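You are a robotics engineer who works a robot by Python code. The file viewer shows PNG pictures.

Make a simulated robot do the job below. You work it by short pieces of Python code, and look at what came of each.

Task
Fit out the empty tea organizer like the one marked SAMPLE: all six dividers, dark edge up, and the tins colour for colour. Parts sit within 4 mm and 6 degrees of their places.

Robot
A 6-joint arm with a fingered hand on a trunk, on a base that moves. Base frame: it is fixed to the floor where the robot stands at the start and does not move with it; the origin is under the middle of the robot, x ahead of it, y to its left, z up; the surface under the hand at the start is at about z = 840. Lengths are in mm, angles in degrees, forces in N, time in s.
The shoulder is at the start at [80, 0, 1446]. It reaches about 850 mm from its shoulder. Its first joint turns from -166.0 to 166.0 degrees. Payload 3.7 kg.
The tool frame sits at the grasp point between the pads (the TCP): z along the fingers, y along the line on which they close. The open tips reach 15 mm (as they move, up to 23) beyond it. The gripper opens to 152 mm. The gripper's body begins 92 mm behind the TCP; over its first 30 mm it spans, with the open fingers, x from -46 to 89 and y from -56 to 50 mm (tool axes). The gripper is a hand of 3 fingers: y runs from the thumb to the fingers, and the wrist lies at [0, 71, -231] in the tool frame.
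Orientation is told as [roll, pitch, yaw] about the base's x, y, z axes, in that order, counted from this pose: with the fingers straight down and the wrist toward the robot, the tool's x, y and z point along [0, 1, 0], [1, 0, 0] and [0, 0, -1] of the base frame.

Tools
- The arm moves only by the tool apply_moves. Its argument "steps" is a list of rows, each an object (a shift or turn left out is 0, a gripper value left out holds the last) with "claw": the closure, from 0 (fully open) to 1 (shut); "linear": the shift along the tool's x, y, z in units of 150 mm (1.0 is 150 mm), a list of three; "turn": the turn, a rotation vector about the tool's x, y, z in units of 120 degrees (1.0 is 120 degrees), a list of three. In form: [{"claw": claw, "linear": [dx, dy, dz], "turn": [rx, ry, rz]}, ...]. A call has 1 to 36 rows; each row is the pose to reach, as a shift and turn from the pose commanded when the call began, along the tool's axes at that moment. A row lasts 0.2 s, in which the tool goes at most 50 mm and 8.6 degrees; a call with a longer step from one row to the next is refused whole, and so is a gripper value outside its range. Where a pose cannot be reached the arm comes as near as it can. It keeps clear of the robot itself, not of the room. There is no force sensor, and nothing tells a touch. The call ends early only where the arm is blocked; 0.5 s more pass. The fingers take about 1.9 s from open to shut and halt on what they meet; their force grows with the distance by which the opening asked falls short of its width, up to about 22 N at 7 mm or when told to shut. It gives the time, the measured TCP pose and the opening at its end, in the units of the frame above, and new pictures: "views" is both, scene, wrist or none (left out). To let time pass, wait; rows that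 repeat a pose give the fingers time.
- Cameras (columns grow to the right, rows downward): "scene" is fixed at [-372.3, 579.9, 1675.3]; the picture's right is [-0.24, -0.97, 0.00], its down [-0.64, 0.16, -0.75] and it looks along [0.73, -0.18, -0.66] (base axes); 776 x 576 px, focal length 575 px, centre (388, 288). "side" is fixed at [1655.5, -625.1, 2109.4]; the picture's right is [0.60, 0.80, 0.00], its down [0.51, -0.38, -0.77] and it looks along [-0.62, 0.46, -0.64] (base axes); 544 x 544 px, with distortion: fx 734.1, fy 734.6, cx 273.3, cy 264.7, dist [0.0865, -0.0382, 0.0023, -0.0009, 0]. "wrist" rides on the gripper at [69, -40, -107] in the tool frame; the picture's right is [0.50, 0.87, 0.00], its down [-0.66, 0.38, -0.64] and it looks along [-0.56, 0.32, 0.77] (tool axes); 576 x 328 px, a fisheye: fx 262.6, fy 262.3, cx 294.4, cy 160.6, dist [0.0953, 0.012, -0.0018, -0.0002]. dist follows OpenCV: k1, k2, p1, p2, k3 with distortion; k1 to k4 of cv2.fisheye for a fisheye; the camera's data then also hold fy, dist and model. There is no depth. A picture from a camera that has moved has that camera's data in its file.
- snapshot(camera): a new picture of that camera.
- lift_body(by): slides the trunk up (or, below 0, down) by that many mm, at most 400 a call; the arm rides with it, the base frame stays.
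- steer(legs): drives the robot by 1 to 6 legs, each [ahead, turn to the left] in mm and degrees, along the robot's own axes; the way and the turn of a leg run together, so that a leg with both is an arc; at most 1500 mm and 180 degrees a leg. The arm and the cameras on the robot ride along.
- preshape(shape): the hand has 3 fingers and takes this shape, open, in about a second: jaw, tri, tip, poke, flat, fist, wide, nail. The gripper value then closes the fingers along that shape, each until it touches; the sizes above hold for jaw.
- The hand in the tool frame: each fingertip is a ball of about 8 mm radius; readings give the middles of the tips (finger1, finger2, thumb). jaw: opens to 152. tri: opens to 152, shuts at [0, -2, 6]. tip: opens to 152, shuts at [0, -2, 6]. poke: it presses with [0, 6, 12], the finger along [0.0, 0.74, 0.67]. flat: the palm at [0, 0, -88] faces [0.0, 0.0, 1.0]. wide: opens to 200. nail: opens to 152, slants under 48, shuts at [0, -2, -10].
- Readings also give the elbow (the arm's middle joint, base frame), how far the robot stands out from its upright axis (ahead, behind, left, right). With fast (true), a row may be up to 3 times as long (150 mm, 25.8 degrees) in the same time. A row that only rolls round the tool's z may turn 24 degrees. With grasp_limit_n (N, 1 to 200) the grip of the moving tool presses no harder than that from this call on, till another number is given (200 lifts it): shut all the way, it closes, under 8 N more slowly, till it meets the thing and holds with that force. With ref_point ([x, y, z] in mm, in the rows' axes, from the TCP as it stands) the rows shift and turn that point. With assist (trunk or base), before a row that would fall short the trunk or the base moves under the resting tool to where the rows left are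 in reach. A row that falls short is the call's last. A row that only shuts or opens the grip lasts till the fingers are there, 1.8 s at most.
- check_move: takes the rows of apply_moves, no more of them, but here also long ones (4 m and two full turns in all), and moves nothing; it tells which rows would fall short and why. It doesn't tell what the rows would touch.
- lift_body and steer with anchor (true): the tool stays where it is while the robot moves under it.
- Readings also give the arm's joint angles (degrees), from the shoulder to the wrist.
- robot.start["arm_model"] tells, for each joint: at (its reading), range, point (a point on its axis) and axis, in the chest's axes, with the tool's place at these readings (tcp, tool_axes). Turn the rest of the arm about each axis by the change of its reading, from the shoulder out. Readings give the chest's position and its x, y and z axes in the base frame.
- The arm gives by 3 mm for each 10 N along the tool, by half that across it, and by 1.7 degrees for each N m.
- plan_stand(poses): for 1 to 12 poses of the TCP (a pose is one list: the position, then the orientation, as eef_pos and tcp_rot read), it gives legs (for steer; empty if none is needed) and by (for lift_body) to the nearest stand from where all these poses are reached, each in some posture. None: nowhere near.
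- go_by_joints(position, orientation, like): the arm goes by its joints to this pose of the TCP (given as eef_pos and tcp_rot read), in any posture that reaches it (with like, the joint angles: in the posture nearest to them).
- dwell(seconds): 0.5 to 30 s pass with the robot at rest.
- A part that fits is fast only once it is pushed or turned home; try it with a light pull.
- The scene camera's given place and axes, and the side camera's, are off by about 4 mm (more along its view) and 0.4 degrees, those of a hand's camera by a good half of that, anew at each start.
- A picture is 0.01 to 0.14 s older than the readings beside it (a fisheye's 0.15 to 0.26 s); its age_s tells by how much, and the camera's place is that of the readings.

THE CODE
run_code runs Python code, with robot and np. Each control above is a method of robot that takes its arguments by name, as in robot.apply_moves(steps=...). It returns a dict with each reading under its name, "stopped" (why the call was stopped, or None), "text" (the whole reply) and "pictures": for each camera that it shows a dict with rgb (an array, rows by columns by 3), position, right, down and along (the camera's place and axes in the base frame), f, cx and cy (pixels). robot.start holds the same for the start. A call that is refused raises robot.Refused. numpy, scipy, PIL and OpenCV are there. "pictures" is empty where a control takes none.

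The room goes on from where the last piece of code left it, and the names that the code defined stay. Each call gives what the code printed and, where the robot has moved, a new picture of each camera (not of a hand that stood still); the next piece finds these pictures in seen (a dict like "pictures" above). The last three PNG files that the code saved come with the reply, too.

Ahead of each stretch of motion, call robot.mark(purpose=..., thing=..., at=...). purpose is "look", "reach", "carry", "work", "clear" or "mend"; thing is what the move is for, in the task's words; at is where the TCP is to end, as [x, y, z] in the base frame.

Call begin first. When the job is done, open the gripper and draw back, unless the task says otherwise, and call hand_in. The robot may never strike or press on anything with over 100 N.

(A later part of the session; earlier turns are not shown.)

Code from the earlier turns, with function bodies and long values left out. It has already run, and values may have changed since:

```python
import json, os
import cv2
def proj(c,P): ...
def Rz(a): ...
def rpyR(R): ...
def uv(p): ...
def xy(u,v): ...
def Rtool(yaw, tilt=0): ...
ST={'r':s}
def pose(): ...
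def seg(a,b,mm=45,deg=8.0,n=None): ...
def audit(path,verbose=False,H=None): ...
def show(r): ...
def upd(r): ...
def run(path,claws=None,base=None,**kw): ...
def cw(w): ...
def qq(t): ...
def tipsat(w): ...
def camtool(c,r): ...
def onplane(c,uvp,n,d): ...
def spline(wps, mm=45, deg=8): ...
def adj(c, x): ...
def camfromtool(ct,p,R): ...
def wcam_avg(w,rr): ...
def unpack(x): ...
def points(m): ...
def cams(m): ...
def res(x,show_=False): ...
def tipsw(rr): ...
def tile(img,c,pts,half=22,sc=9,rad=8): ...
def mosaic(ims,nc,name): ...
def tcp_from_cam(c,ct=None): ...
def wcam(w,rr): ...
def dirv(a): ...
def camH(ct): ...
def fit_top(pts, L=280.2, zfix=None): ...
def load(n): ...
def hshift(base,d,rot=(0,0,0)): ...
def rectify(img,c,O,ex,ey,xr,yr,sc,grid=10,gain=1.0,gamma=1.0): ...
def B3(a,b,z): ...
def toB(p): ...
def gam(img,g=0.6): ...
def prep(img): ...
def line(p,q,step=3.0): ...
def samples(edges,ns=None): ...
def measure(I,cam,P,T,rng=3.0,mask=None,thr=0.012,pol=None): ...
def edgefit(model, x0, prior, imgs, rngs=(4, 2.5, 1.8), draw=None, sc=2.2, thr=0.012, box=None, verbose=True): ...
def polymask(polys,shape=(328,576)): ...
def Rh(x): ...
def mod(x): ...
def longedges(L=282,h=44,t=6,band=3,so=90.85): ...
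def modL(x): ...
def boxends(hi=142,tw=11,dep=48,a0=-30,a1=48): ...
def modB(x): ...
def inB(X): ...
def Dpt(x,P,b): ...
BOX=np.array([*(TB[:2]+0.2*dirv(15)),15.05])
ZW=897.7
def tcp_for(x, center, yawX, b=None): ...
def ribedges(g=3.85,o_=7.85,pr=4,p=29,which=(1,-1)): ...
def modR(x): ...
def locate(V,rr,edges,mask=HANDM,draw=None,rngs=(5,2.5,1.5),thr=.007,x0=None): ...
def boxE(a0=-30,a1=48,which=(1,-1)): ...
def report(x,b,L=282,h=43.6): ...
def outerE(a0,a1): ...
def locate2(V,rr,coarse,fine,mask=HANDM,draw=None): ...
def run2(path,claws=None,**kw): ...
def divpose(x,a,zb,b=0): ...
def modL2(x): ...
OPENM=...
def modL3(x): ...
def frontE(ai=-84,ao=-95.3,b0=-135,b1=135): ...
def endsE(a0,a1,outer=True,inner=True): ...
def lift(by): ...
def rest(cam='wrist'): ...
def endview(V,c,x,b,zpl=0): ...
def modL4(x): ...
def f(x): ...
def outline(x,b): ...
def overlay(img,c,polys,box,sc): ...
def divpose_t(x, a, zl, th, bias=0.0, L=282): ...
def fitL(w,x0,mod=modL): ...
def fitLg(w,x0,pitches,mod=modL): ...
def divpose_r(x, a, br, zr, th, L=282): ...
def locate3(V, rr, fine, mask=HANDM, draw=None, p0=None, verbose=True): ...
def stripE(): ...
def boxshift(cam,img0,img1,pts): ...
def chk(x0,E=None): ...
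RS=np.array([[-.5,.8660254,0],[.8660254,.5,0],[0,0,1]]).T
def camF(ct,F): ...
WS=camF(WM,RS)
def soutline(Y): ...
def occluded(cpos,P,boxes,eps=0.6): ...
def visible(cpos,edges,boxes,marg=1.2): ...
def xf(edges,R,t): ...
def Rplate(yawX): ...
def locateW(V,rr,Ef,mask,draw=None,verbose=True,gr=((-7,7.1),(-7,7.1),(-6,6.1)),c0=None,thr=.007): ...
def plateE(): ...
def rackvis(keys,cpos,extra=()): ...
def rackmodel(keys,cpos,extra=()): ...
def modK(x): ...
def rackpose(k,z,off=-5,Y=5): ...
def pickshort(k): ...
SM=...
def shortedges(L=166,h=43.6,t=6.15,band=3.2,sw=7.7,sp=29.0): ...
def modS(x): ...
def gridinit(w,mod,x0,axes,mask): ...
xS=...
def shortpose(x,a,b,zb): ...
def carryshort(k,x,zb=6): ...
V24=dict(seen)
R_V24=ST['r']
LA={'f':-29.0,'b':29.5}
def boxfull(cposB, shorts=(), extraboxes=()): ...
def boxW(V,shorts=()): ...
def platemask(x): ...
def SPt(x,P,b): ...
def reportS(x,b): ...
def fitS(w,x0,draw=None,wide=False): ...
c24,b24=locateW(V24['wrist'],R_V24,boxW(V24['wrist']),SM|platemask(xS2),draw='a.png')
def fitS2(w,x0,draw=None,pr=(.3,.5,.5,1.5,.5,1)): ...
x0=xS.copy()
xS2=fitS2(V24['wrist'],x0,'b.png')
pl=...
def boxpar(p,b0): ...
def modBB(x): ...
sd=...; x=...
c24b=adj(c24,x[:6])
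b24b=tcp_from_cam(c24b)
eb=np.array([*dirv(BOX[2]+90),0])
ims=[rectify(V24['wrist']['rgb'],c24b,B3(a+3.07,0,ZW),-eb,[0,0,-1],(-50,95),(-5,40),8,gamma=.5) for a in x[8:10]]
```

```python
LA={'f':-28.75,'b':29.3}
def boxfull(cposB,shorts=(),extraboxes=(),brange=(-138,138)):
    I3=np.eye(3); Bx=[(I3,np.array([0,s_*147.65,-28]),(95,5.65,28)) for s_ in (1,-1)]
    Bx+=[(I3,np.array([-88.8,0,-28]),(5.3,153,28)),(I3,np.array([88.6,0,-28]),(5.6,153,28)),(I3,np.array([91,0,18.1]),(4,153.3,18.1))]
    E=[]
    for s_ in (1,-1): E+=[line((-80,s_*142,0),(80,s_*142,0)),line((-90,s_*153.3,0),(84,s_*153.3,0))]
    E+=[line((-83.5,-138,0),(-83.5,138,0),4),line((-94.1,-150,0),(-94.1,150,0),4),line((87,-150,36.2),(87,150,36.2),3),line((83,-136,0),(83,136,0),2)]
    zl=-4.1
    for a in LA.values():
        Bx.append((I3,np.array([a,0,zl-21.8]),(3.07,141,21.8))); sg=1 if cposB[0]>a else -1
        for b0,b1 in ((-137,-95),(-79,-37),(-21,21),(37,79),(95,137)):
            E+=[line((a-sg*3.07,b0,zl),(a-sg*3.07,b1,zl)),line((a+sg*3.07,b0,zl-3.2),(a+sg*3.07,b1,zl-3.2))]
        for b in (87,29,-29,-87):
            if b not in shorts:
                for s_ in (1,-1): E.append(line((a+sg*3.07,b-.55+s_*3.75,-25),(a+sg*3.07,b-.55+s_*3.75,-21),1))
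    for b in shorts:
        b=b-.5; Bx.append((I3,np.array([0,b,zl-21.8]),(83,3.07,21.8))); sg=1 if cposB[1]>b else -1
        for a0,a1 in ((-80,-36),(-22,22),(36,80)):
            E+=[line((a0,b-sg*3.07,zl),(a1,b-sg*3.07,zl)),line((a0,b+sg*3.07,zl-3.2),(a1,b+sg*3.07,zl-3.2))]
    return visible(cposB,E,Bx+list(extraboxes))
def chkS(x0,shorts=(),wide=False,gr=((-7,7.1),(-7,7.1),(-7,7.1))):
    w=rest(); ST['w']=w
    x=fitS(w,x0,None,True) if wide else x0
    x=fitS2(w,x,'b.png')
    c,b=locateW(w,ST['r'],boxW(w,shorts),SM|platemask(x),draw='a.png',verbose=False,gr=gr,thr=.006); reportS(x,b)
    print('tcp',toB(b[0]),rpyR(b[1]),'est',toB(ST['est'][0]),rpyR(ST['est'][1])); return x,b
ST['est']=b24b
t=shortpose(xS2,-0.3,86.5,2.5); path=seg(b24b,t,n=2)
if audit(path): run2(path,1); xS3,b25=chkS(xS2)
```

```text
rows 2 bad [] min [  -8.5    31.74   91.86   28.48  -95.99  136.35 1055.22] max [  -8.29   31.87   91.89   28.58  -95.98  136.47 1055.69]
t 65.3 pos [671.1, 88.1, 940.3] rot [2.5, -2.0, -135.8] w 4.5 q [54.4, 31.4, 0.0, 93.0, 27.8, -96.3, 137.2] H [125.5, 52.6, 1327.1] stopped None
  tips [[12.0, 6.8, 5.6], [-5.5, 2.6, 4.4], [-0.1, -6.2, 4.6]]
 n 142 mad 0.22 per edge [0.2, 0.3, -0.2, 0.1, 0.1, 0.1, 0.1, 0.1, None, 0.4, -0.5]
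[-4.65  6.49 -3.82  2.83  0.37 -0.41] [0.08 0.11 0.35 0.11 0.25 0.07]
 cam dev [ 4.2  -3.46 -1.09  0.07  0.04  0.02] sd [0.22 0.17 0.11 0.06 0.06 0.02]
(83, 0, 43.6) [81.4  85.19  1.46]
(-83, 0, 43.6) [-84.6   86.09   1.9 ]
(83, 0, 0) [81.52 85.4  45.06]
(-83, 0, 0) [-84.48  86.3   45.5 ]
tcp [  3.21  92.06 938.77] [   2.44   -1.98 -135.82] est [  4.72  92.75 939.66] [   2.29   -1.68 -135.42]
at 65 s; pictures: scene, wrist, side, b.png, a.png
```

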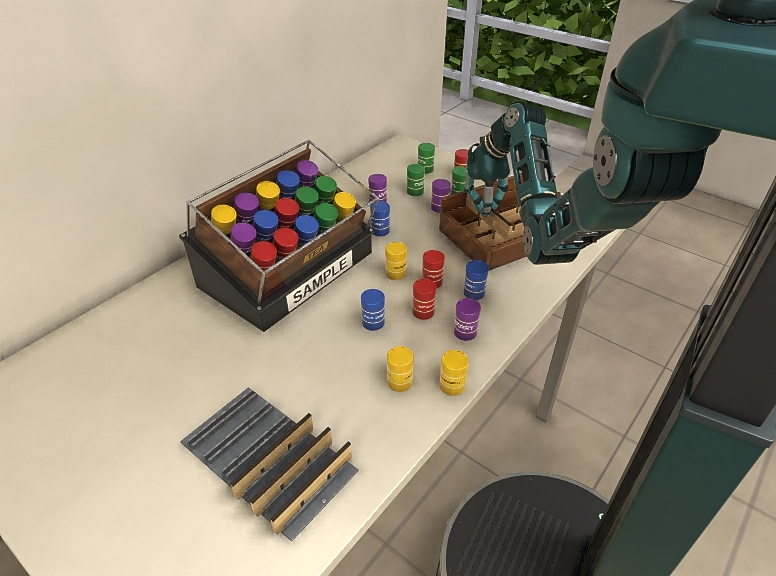

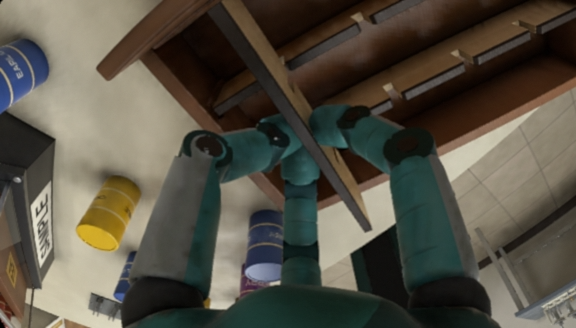

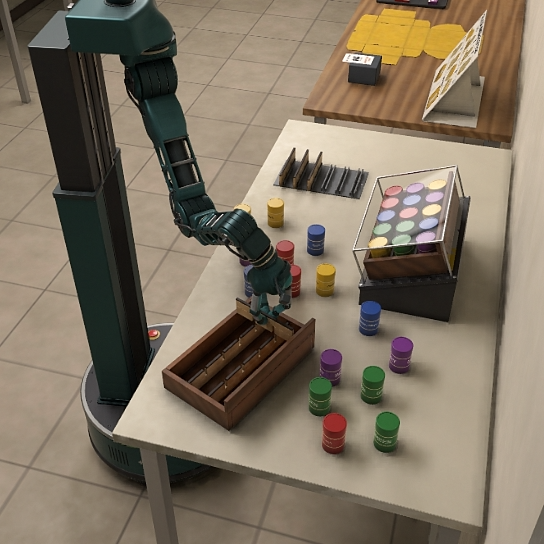

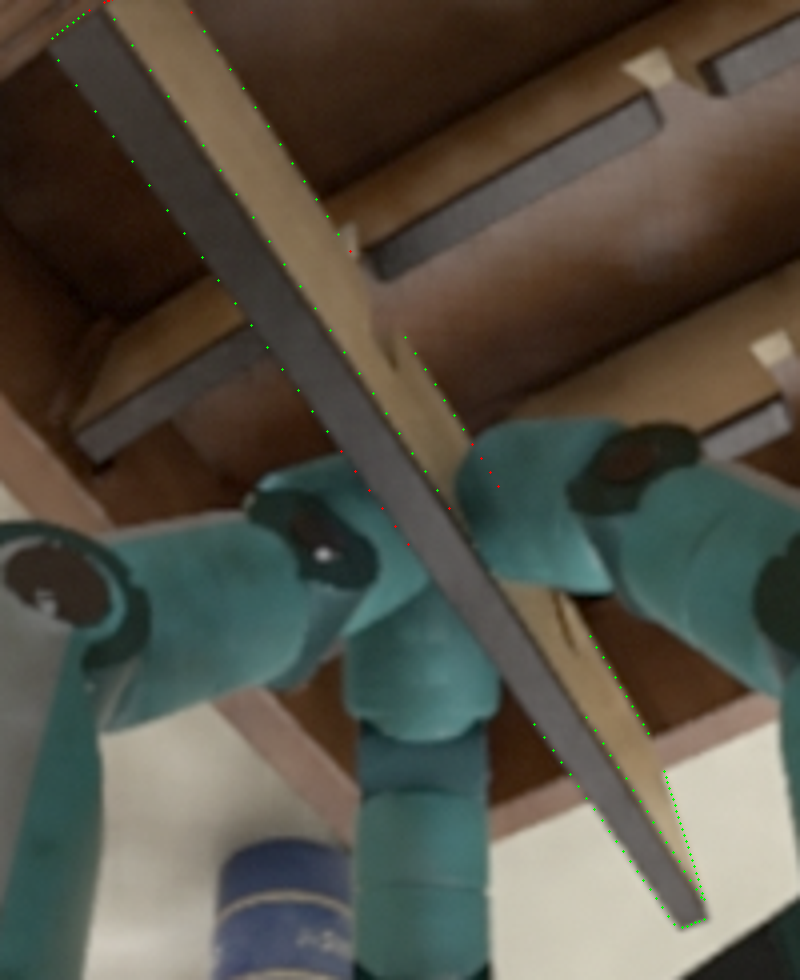

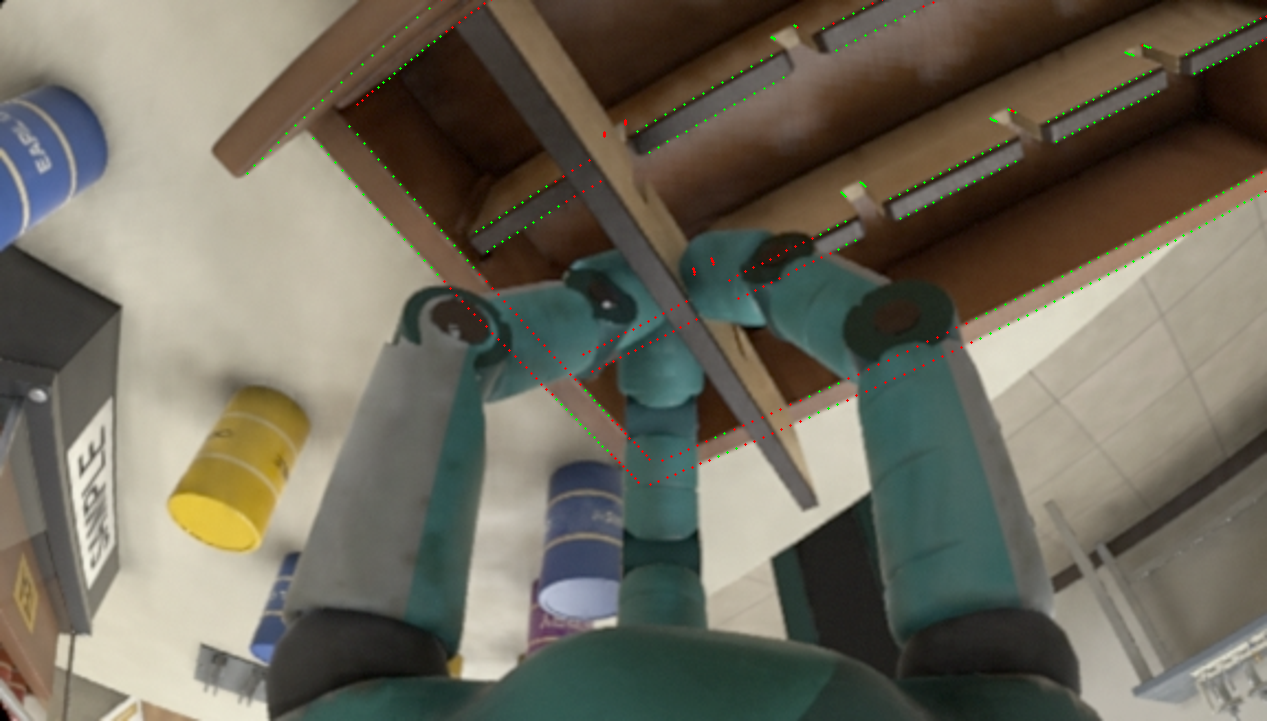

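```python
ST['est']=b25
def nudge(da,db,dz=0):
    p,R=ST['est']; return run2([(p+np.array([*(da*dirv(BOX[2])+db*dirv(BOX[2]+90)),dz]),R)],1)
nudge(1.6,0.8)
xSf=xS3.copy(); xSf[0]=-5.1
x_,b26=chkS(xSf); reportS(xSf,b26)
```

```text
t 65.7 pos [673.2, 89.8, 940.0] rot [2.5, -2.0, -135.8] w 4.5 q [54.3, 31.6, 0.0, 92.6, 27.8, -96.1, 137.2] H [125.5, 52.4, 1327.1] stopped None
  tips [[12.0, 6.8, 5.6], [-5.5, 2.6, 4.4], [-0.1, -6.2, 4.6]]
 n 141 mad 0.21 per edge [0.2, 0.3, -0.2, 0.1, 0.1, 0.1, 0.1, 0.1, None, 0.4, -0.5]
[-4.83  6.49 -3.83  2.84  0.43 -0.4 ] [0.08 0.11 0.35 0.11 0.25 0.07]
 cam dev [ 4.26 -1.28 -1.34  0.03 -0.01  0.01] sd [0.22 0.17 0.11 0.06 0.06 0.02]
(83, 0, 43.6) [82.24 86.4   2.67]
(-83, 0, 43.6) [-83.75  87.33   3.07]
(83, 0, 0) [82.35 86.58 46.27]
(-83, 0, 0) [-83.65  87.51  46.67]
tcp [  4.22  93.26 939.95] [   2.4    -2.01 -135.82] est [  4.81  92.86 938.77] [   2.44   -1.98 -135.82]
(83, 0, 43.6) [81.93 86.42  2.57]
(-83, 0, 43.6) [-84.07  87.31   3.15]
(83, 0, 0) [82.08 86.61 46.17]
(-83, 0, 0) [-83.92  87.5   46.75]
at 66 s; pictures: scene, wrist, side, b.png, a.png
```

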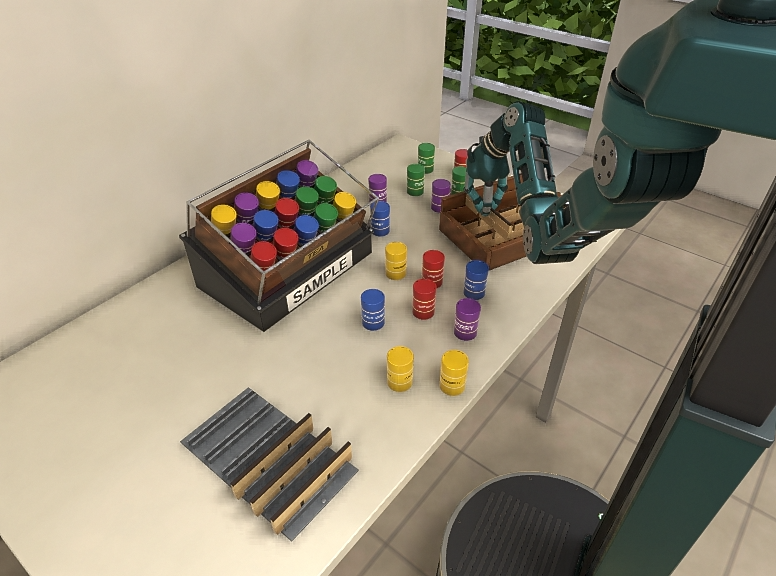

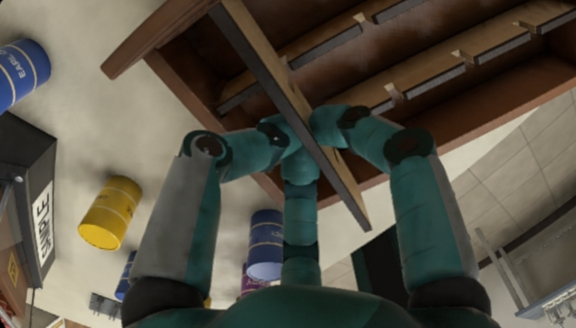

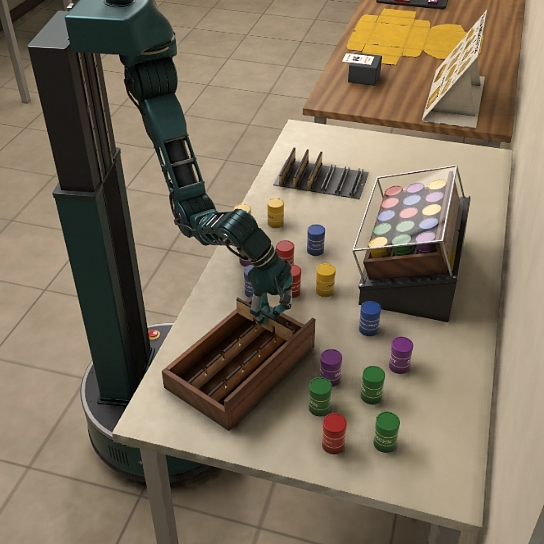

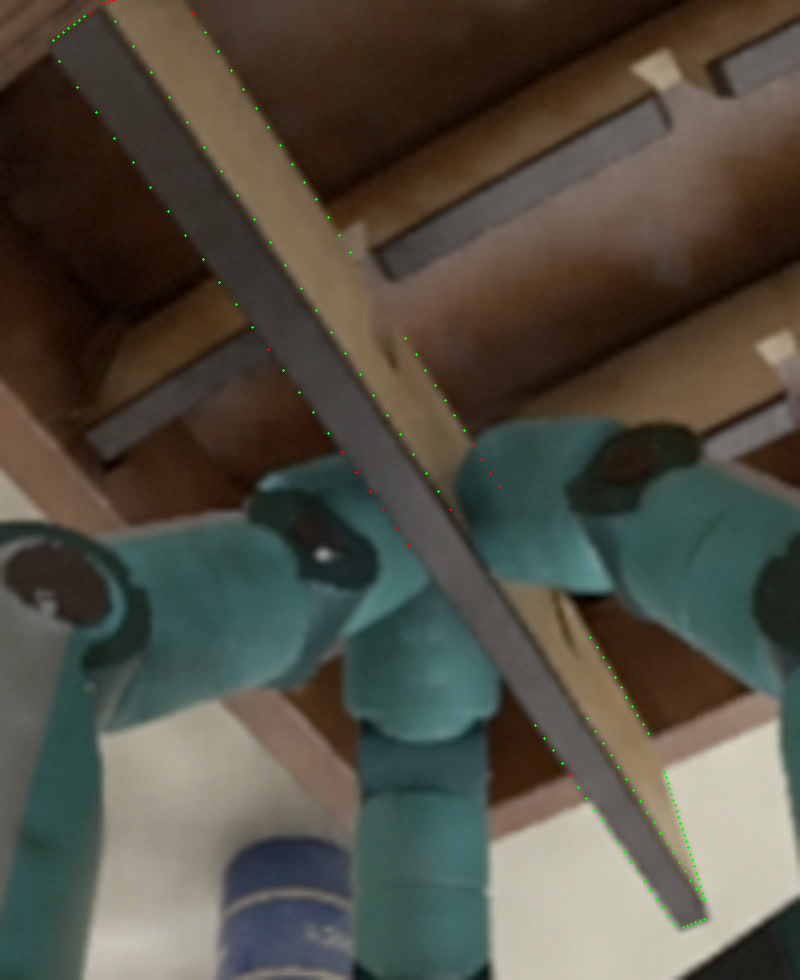

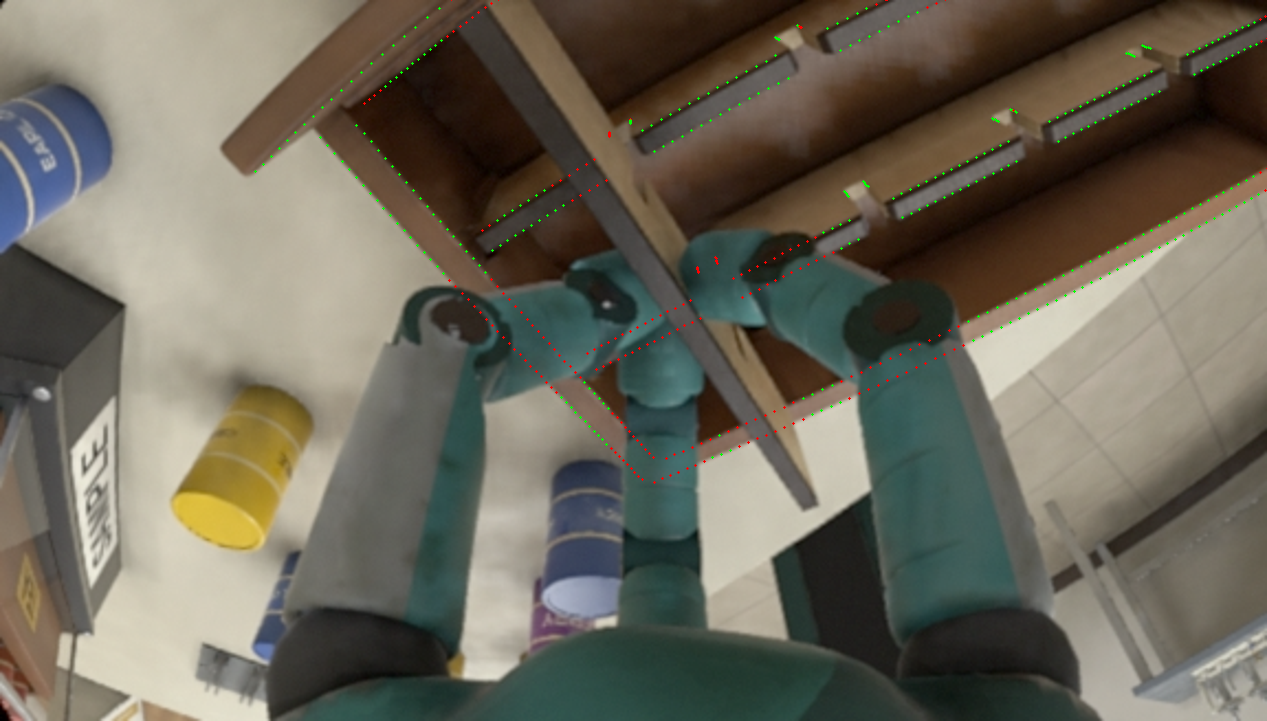

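```python
ST['est']=b26; nudge(0.7,0); lift(-17)
x_,b27=chkS(xSf,wide=True)
```

```text
t 66.2 pos [672.9, 89.6, 940.5] rot [2.5, -2.0, -135.8] w 4.5 q [54.3, 31.7, 0.0, 92.6, 27.8, -96.1, 137.3] H [125.5, 52.4, 1327.1] stopped None
  tips [[12.0, 6.8, 5.6], [-5.5, 2.6, 4.4], [-0.1, -6.2, 4.6]]
t 67.1 pos [673.5, 88.7, 924.6] rot [2.5, -1.9, -135.7] w 4.5 q [54.2, 31.8, 0.0, 92.6, 27.7, -96.2, 137.4] H [125.3, 52.7, 1309.1] stopped None
  tips [[12.0, 6.8, 5.6], [-5.5, 2.6, 4.4], [-0.1, -6.2, 4.6]]
 n 140 mad 0.15 per edge [0.1, 0.1, -0.2, 0.1, 0.1, -0.1, 0.0, -0.0, None, 0.4, -0.2]
[-3.53  6.4  -3.69  2.6  -0.44 -0.52] [0.12 0.16 0.49 0.12 0.36 0.1 ]
 n 139 mad 0.14 per edge [0.1, 0.1, -0.2, 0.1, 0.1, -0.1, 0.0, 0.0, None, 0.4, -0.2]
[-3.53  6.39 -3.66  2.59 -0.45 -0.52] [0.1  0.11 0.33 0.11 0.24 0.07]
 cam dev [ 3.36 -2.81 -1.08 -0.05  0.43 -0.14] sd [0.21 0.15 0.11 0.05 0.06 0.02]
(83, 0, 43.6) [ 85.2   86.76 -15.25]
(-83, 0, 43.6) [-80.78  88.17 -13.2 ]
(83, 0, 0) [85.74 87.03 28.34]
(-83, 0, 0) [-80.24  88.44  30.4 ]
tcp [  6.37  93.87 923.07] [   2.44   -1.67 -136.07] est [  4.92  93.26 922.95] [   2.4    -2.01 -135.82]
at 67 s; pictures: scene, wrist, side, b.png, a.png
```

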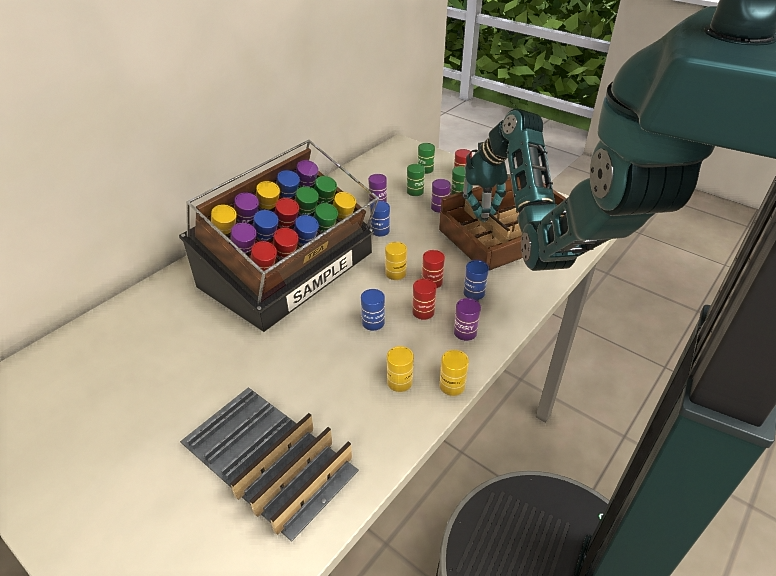

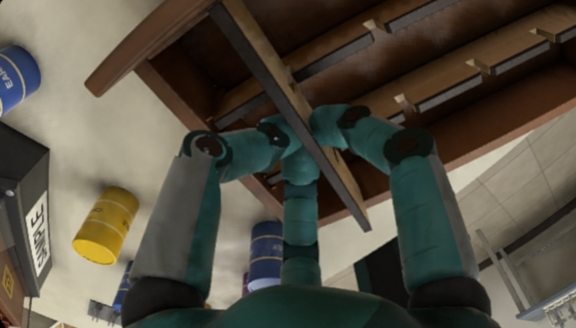

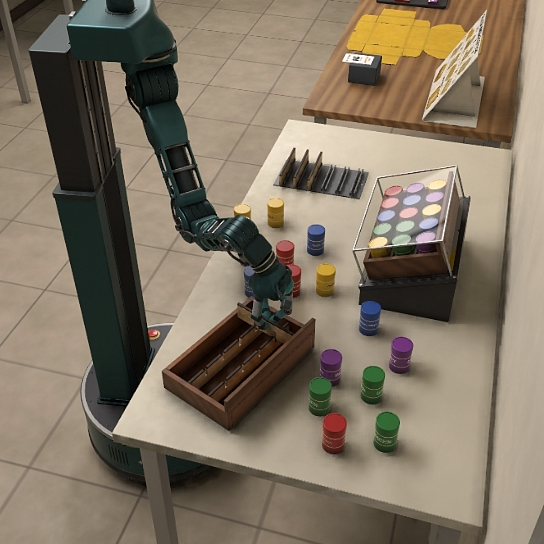

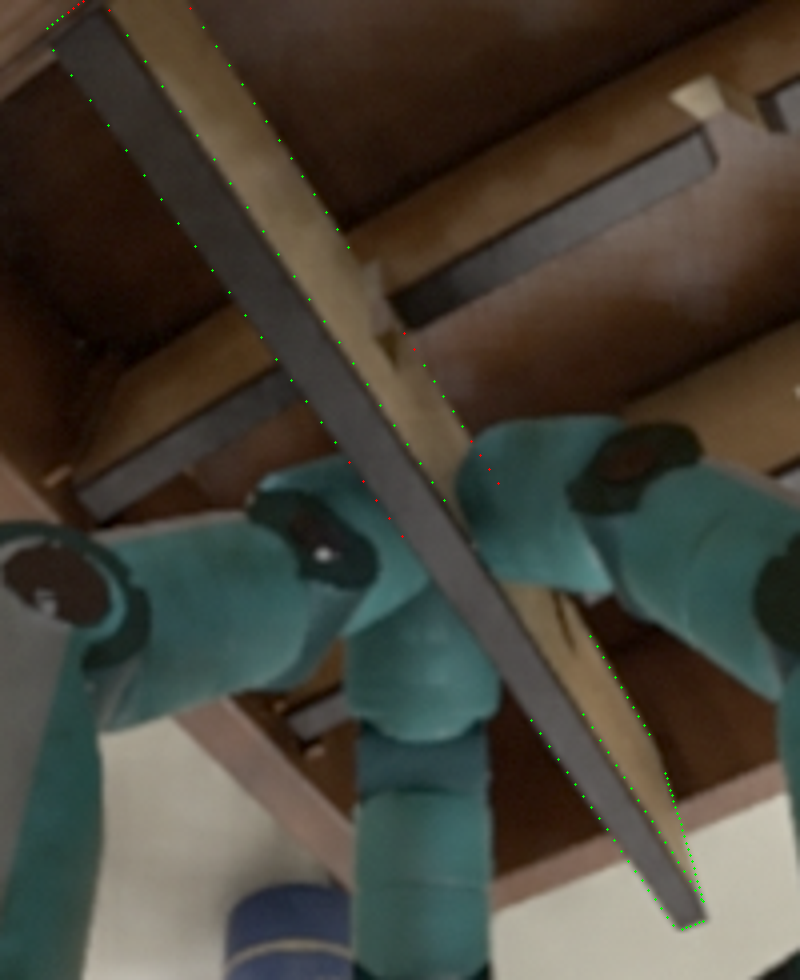

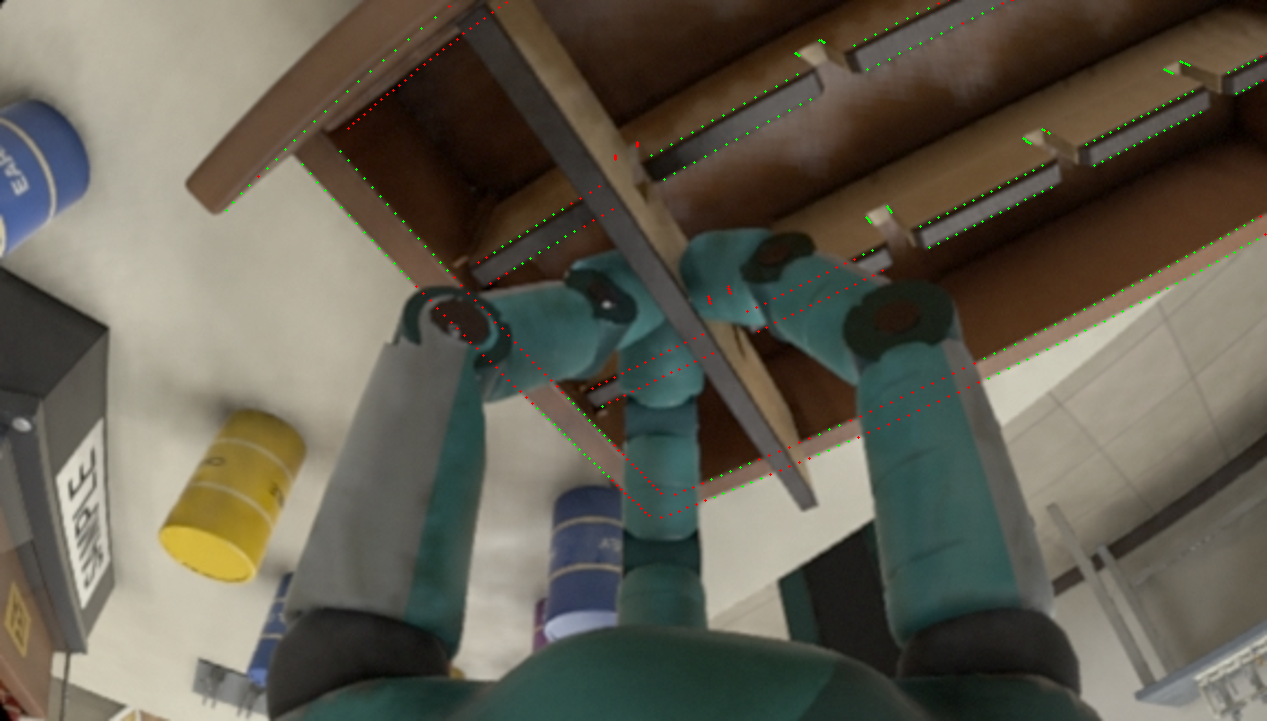

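```python
lift(-28); w=rest()
x_=fitS2(w,xSf,'b.png',pr=(.05,.5,.5,1.5,1.5,1))
```

```text
t 68.1 pos [673.7, 90.1, 895.7] rot [2.7, -1.9, -135.7] w 4.5 q [54.2, 31.8, 0.0, 92.6, 27.8, -96.2, 137.4] H [125.6, 53.5, 1281.5] stopped None
  tips [[12.0, 6.8, 5.6], [-5.5, 2.6, 4.4], [-0.1, -6.2, 4.6]]
 n 137 mad 0.18 per edge [0.3, -0.2, -0.1, 0.1, 0.0, -0.1, 0.3, 0.2, None, -0.0, -0.0]
[-5.08  6.5  -3.64  2.87 -0.43 -0.61] [0.04 0.12 0.36 0.12 0.26 0.07]
at 68 s; pictures: scene, wrist, side, b.png
```

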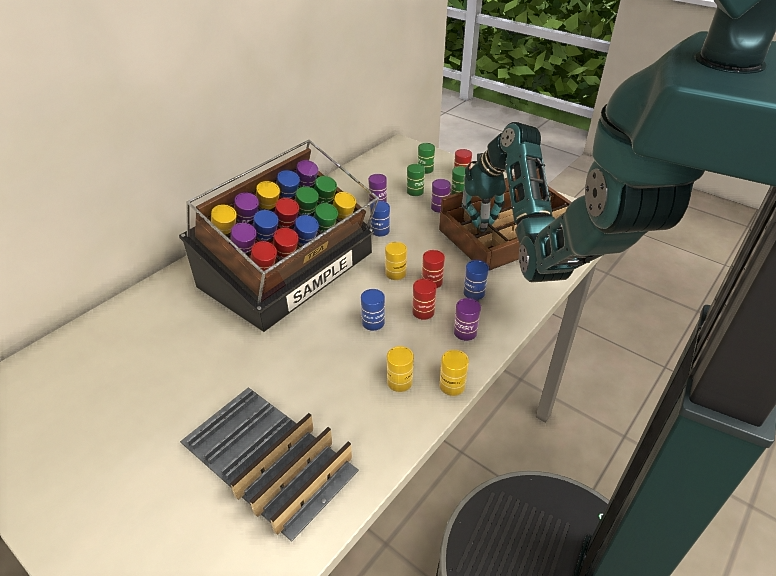

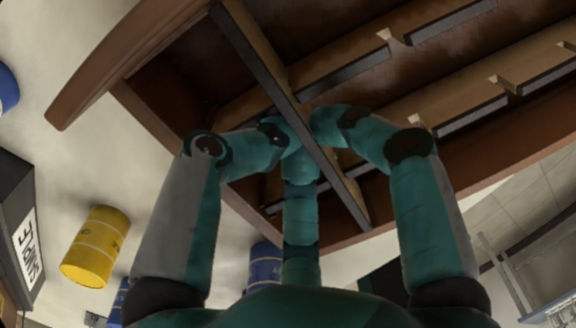

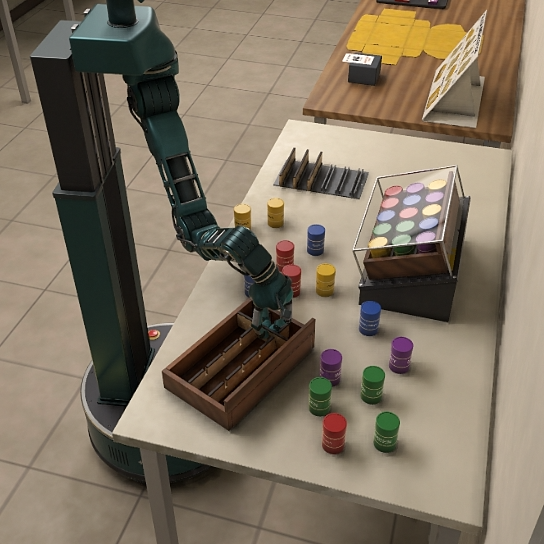

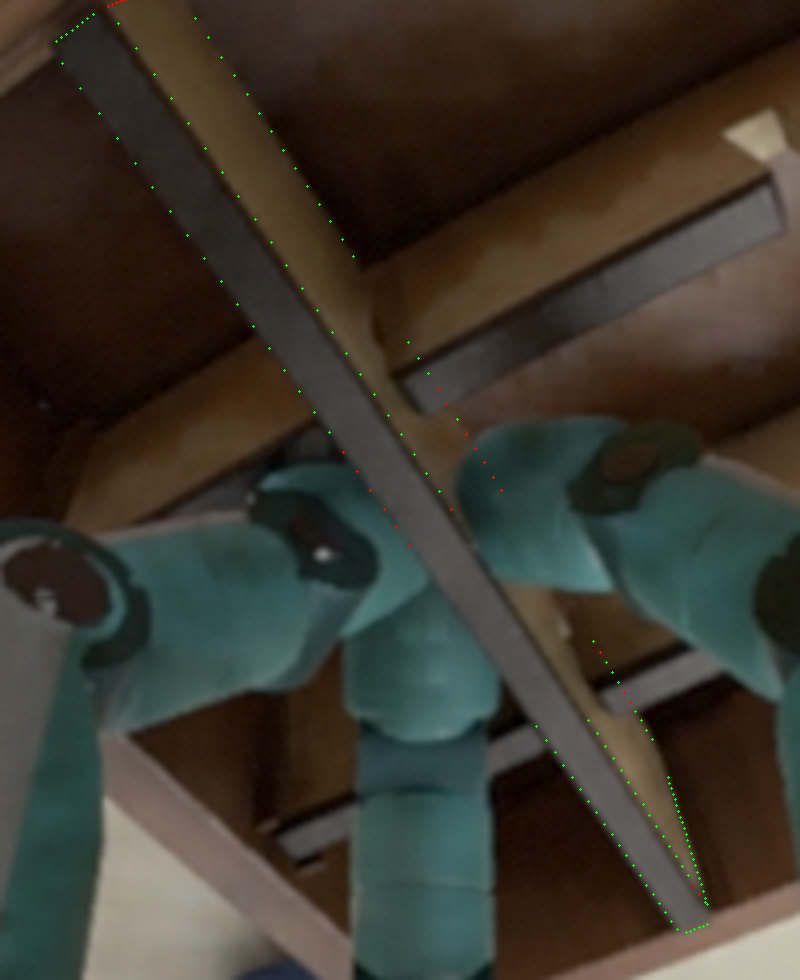

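```python
def releaseshort(up):
    robot.mark(purpose='clear',thing='short divider',at=(ST['est'][0]+[0,0,up]).tolist())
    run2([ST['est']],cw(20)); lift(up)
def seatS(shorts,b):
    w=rest(); c,bb_=locateW(w,ST['r'],boxW(w,shorts),OPENM,verbose=False,thr=.006)
    def m(x):
        E=[line((a0,b-.5+x[0]+3.07,-4.1+x[1]+x[2]*a0/83),(a1,b-.5+x[0]+3.07,-4.1+x[1]+x[2]*a1/83)) for a0,a1 in ((-80,-36),(-22,22),(36,80))]
        return [(c,xf(E,Rz(BOX[2]),B3(0,0,ZW)))]
    x,sd=edgefit(m,[0,0,0],[.6,5,5],[(w['rgb'],OPENM)],rngs=(3,2),thr=.005,verbose=False); print('seat db,dz,tilt',x,sd)
    pl=[([B3(a,b-.5+s_*3.07,ZW-4.1) for a,s_ in ((-83,1),(83,1),(83,-1),(-83,-1),(-83,1))],(0,255,0))]
    overlay(w['rgb'],c,pl,(100,0,500,230),3).save('a.png'); return bb_
releaseshort(64); b28=seatS((87,),87)
```

```text
t 69.4 pos [671.6, 88.7, 896.7] rot [2.6, -1.9, -135.9] w 20.7 q [54.4, 31.6, 0.0, 92.8, 27.8, -96.4, 137.4] H [124.0, 53.0, 1281.0] stopped None
  tips [[16.2, 9.7, 6.5], [-15.5, 9.8, 5.9], [0.2, -14.9, 3.9]]
t 70.8 pos [673.8, 88.8, 958.2] rot [2.6, -1.9, -135.9] w 19.6 q [54.2, 31.7, 0.0, 92.5, 27.8, -96.1, 137.3] H [124.9, 53.9, 1343.9] stopped None
  tips [[16.2, 9.7, 6.5], [-15.8, 9.1, 6.6], [-0.1, -18.9, 5.0]]
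 cam dev [ 5.24  0.17 -2.08 -0.22  0.51  0.4 ] sd [0.21 0.2  0.12 0.06 0.05 0.02]
seat db,dz,tilt [  0.09   1.06 -12.46] [0.49 2.9  0.68]
at 71 s; pictures: scene, wrist, side, a.png
```

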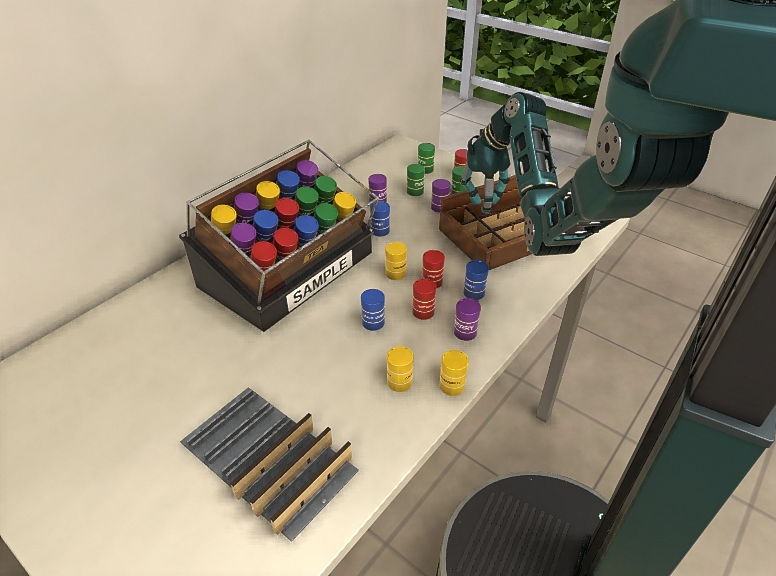

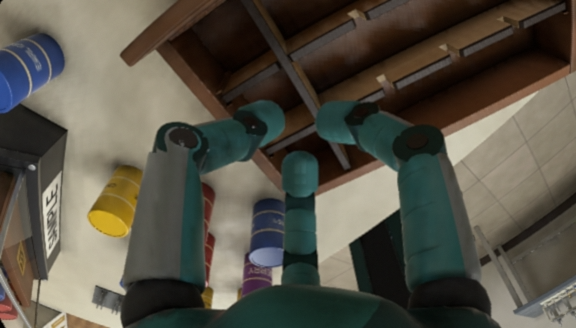

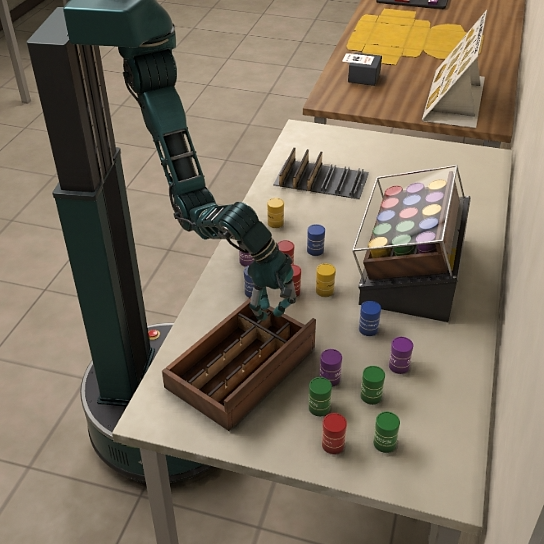

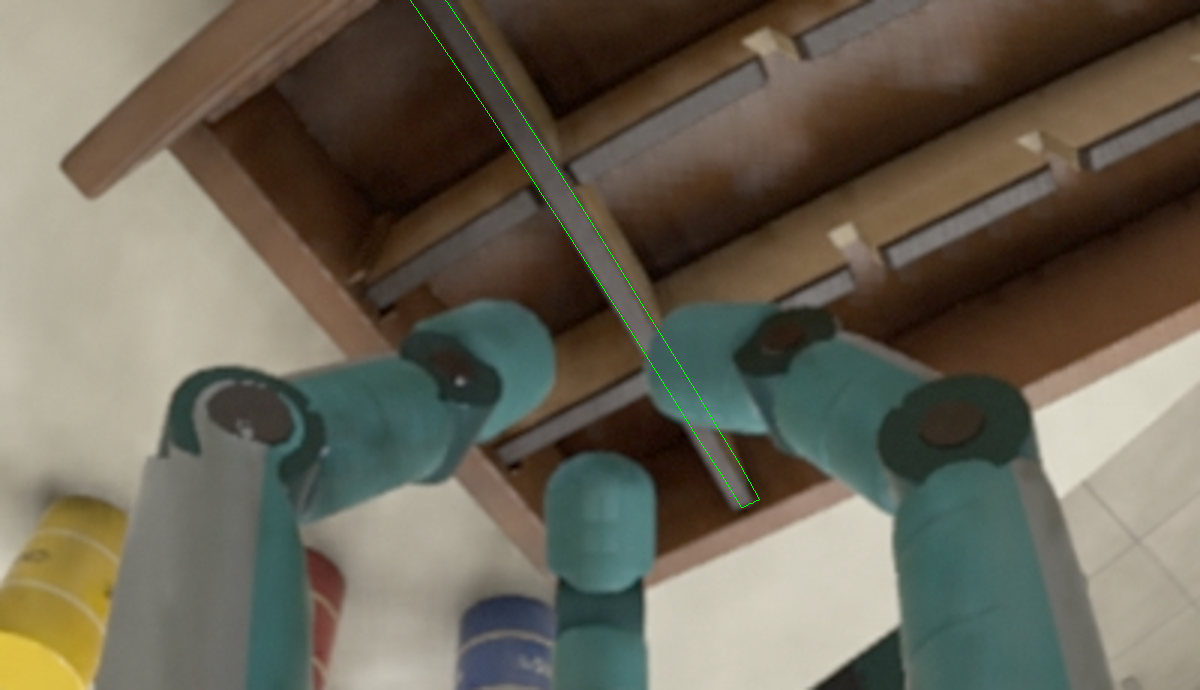

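```python
import re
def cmdpose():
    P=[]
    for l in ([0,0,0],[8,0,0],[0,8,0]):
        t=robot.check_move(steps=[{'linear':l}])['text']; m=re.search(r'base frame\): (\[\[.*\]\])',t)
        if not m: print(t); return None
        P.append(np.array(json.loads(m.group(1))).mean(0))
    x=P[1]-P[0]; y=P[2]-P[0]; U,_,Vt=np.linalg.svd(np.array([x,y,np.cross(x,y)/1200]).T); R=U@Vt
    return P[0]-R@np.mean(ST['r']['fingertips'],0),R
cp_=cmdpose()
if cp_: print(cp_[0],rpyR(cp_[1]))
print(pose()[0],ST['r']['tcp_rot'],ST['est'][0],rpyR(ST['est'][1]),b28[0])
```

```text
[673.53  90.36 959.36] [   2.4    -1.75 -135.74]
[673.8  88.8 958.2] [2.6, -1.9, -135.9] [674.63  85.27 958.95] [   2.4    -2.01 -135.82] [674.05  84.5  959.82]
at 71 s; pictures: scene, wrist, side
```

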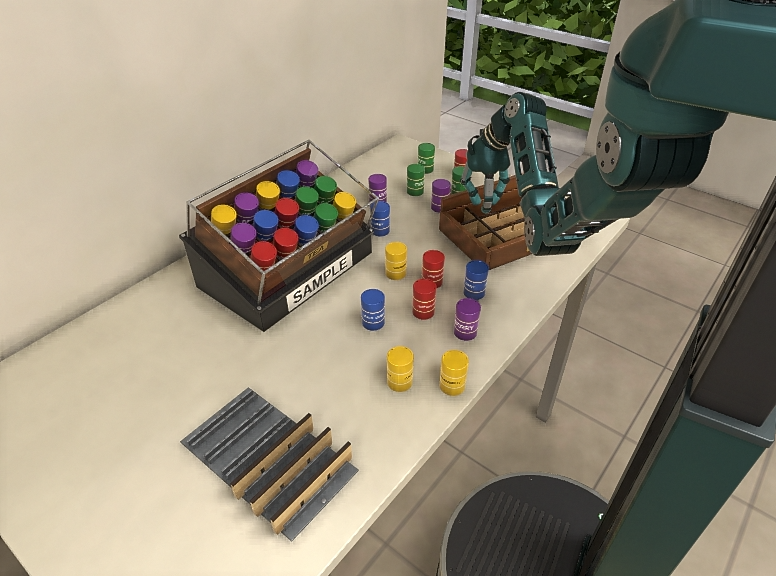

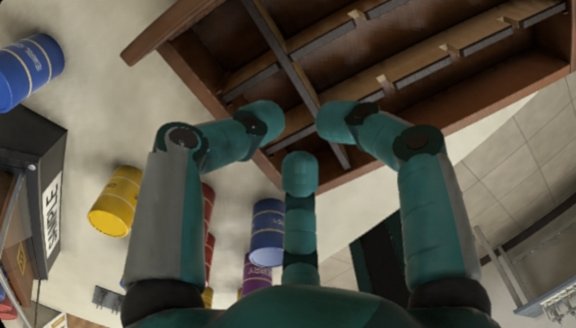

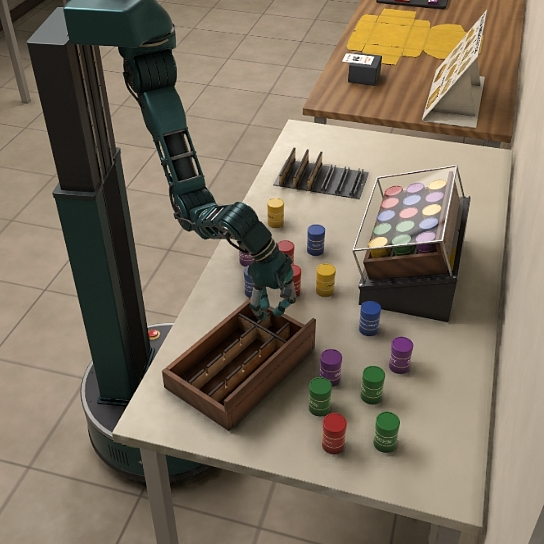

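```python
OFFB=np.array([0.7,-5,0.]); OFFR=np.array([-1,-1,-2.5])
def longmove(wps,off,claw,mm=46):
    # wps in the picture-based frame; starts from the commanded pose
    base=cmdpose(); W=[base]+[(np.array(p,float)-off,R) for p,R in wps]
    path=spline(W,mm)
    if not audit(path): return None
    r=run(path,claw,base=base); ST['est']=(path[-1][0]+off,path[-1][1]); return r
def toshort(k,left):
    hv=rackpose(k,914); vv=(uv(hv[0])[1]+590)/2
    robot.mark(purpose='reach',thing='short divider',at=rackpose(k,883.5)[0].tolist())
    r=longmove([([*xy(-250,585),962],Rtool(-126)),([*xy(0,598),962],Rtool(-95)),([*xy(280,vv),948],Rtool(-42)),hv],OFFR,cw(24))
    if r is None: return
    w=rest(); c,b=locateW(w,r,rackmodel(left,w['position']),OPENM,draw='a.png',verbose=False); print(b[0],rpyR(b[1]),ST['est'][0]); return b
b=toshort('S2',['S2','S3','S4'])
```

```text
rows 17 bad [] min [  -4.81   17.68   71.32   30.64 -107.22  113.83 1029.3 ] max [  82.87   37.66  118.82   38.44  -94.98  144.74 1095.07]
t 74.6 pos [177.0, 629.8, 915.9] rot [0.1, -0.3, -22.5] w 22.4 q [-36.3, 37.6, 0.0, 71.5, 38.1, -95.1, 113.8] H [124.1, 54.7, 1343.8] stopped None
  tips [[17.4, 9.4, 5.4], [-16.8, 10.8, 5.9], [0.6, -19.9, 7.3]]
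 cam dev [ 3.51  3.86  1.89  0.25  0.02 -0.18] sd [0.23 0.37 0.13 0.09 0.07 0.06]
[180.18 625.4  916.99] [ -0.07  -0.54 -22.68] [174.98 629.65 914.  ]
at 75 s; pictures: scene, wrist, side, a.png
```

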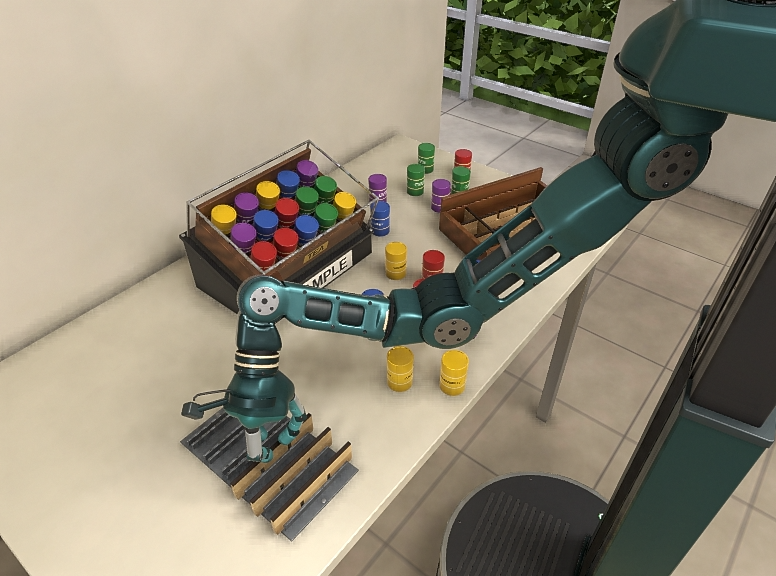

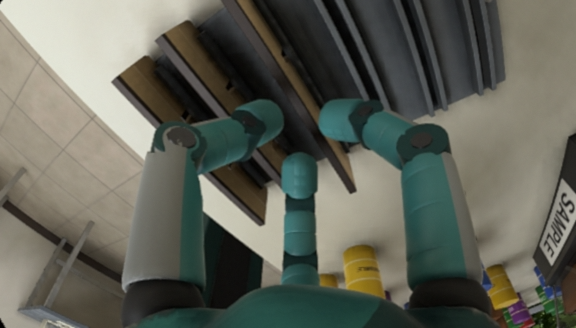

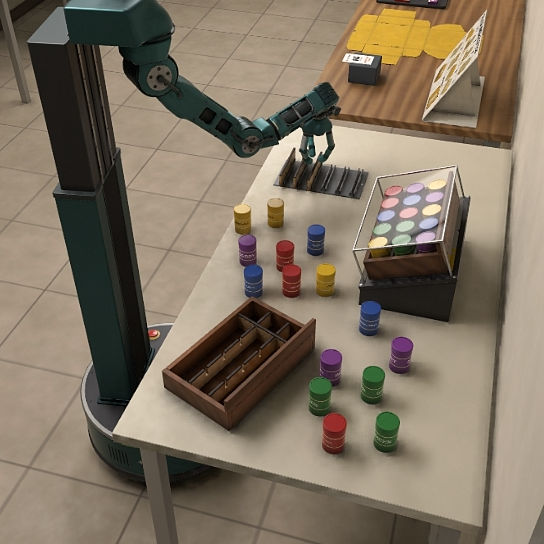

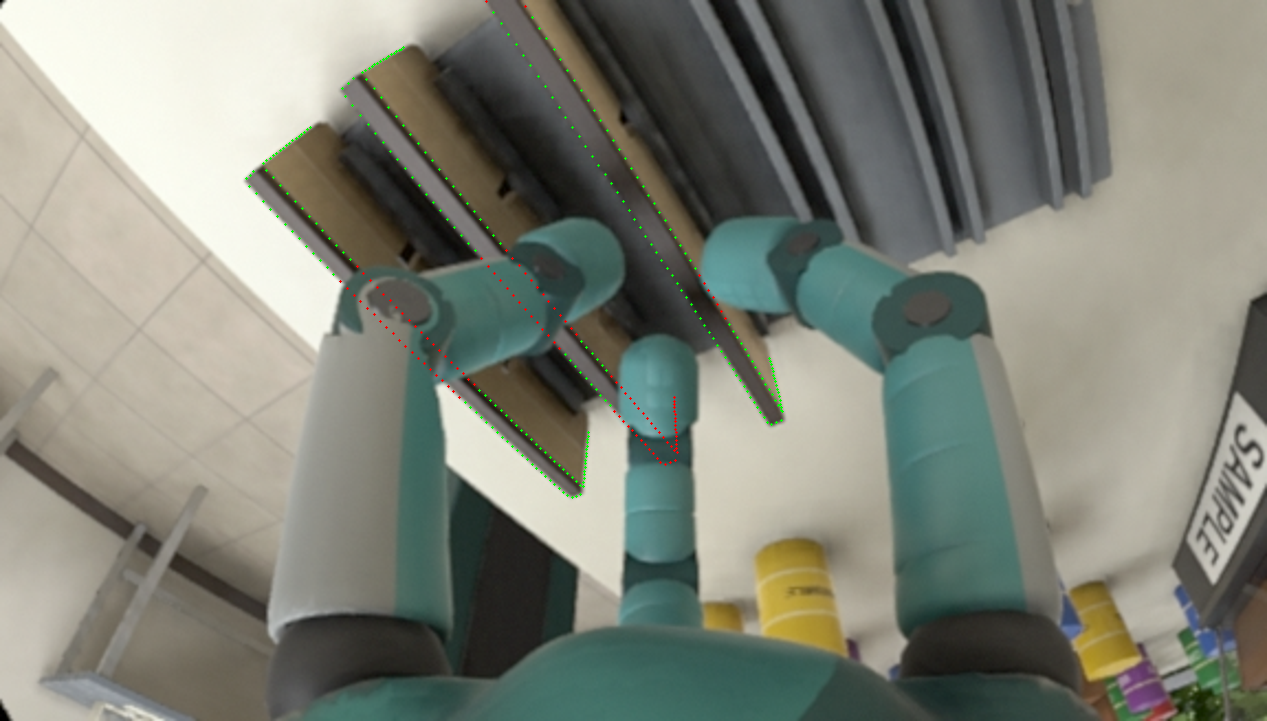

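```python
def fitS0(w):
    x=gridinit(w,modS,[-5.5,6,-3.5,3,0,0,166,43.6,6.15,3.2],{0:np.arange(-4,4.1,.8),1:np.arange(-1.5,1.6,.5),3:np.arange(-4.5,4.6,1.5),4:np.arange(-2,2.1,1),5:np.arange(-3,3.1,.5)},SM)
    x,sd=edgefit(modS,x,[3,2,3,3,3,3,0,0,0,0],[(w['rgb'],SM)],rngs=(3,2,1.5),thr=.008,draw='b.png',box=(195,0,395,245),sc=4); print(x[:6],sd[:6]); return x
ST['est']=b; pickshort('S2'); xS=fitS0(rest())
```

```text
rows 4 bad [] min [  82.87   36.33   66.62   38.27  -93.18  110.09 1089.55] max [  82.87   36.82   69.86   38.34  -90.25  112.4  1091.52]
rows 6 bad [] min [  82.87   36.46   67.69   38.28 -100.4   110.83 1090.07] max [  82.87   39.15   76.78   39.03  -91.19  118.21 1101.17]
t 76.8 pos [170.0, 634.1, 884.6] rot [0.1, 0.3, -22.6] w 4.0 q [-36.8, 37.1, 0.0, 65.0, 38.4, -89.0, 110.0] H [125.3, 53.9, 1345.7] stopped None
  tips [[13.0, 8.4, 7.4], [-6.7, 3.7, 7.4], [-0.2, -10.1, 5.5]]
t 78.4 pos [171.1, 634.5, 954.1] rot [0.2, 0.3, -22.6] w 1.6 q [-36.7, 39.8, 0.0, 75.1, 39.0, -99.0, 117.9] H [125.3, 53.9, 1345.7] stopped None
  tips [[12.3, 7.5, 6.6], [-5.7, 2.5, 5.5], [-0.5, -6.2, 5.6]]
[array([-0.35, 14.4 ,  6.6 ]), array([-5.02, -3.69,  5.5 ]), array([ 5.12, -3.53,  5.6 ])]
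 n 130 mad 0.23 per edge [-0.9, 0.3, 0.1, -0.2, -0.0, 0.1, -1.6, 0.2, -0.1, 0.0, None]
[-9.65  5.28 -1.78 -0.21  0.01  0.54] [0.06 0.23 0.79 0.18 0.35 0.1 ]
at 78 s; pictures: scene, wrist, side, b.png
```

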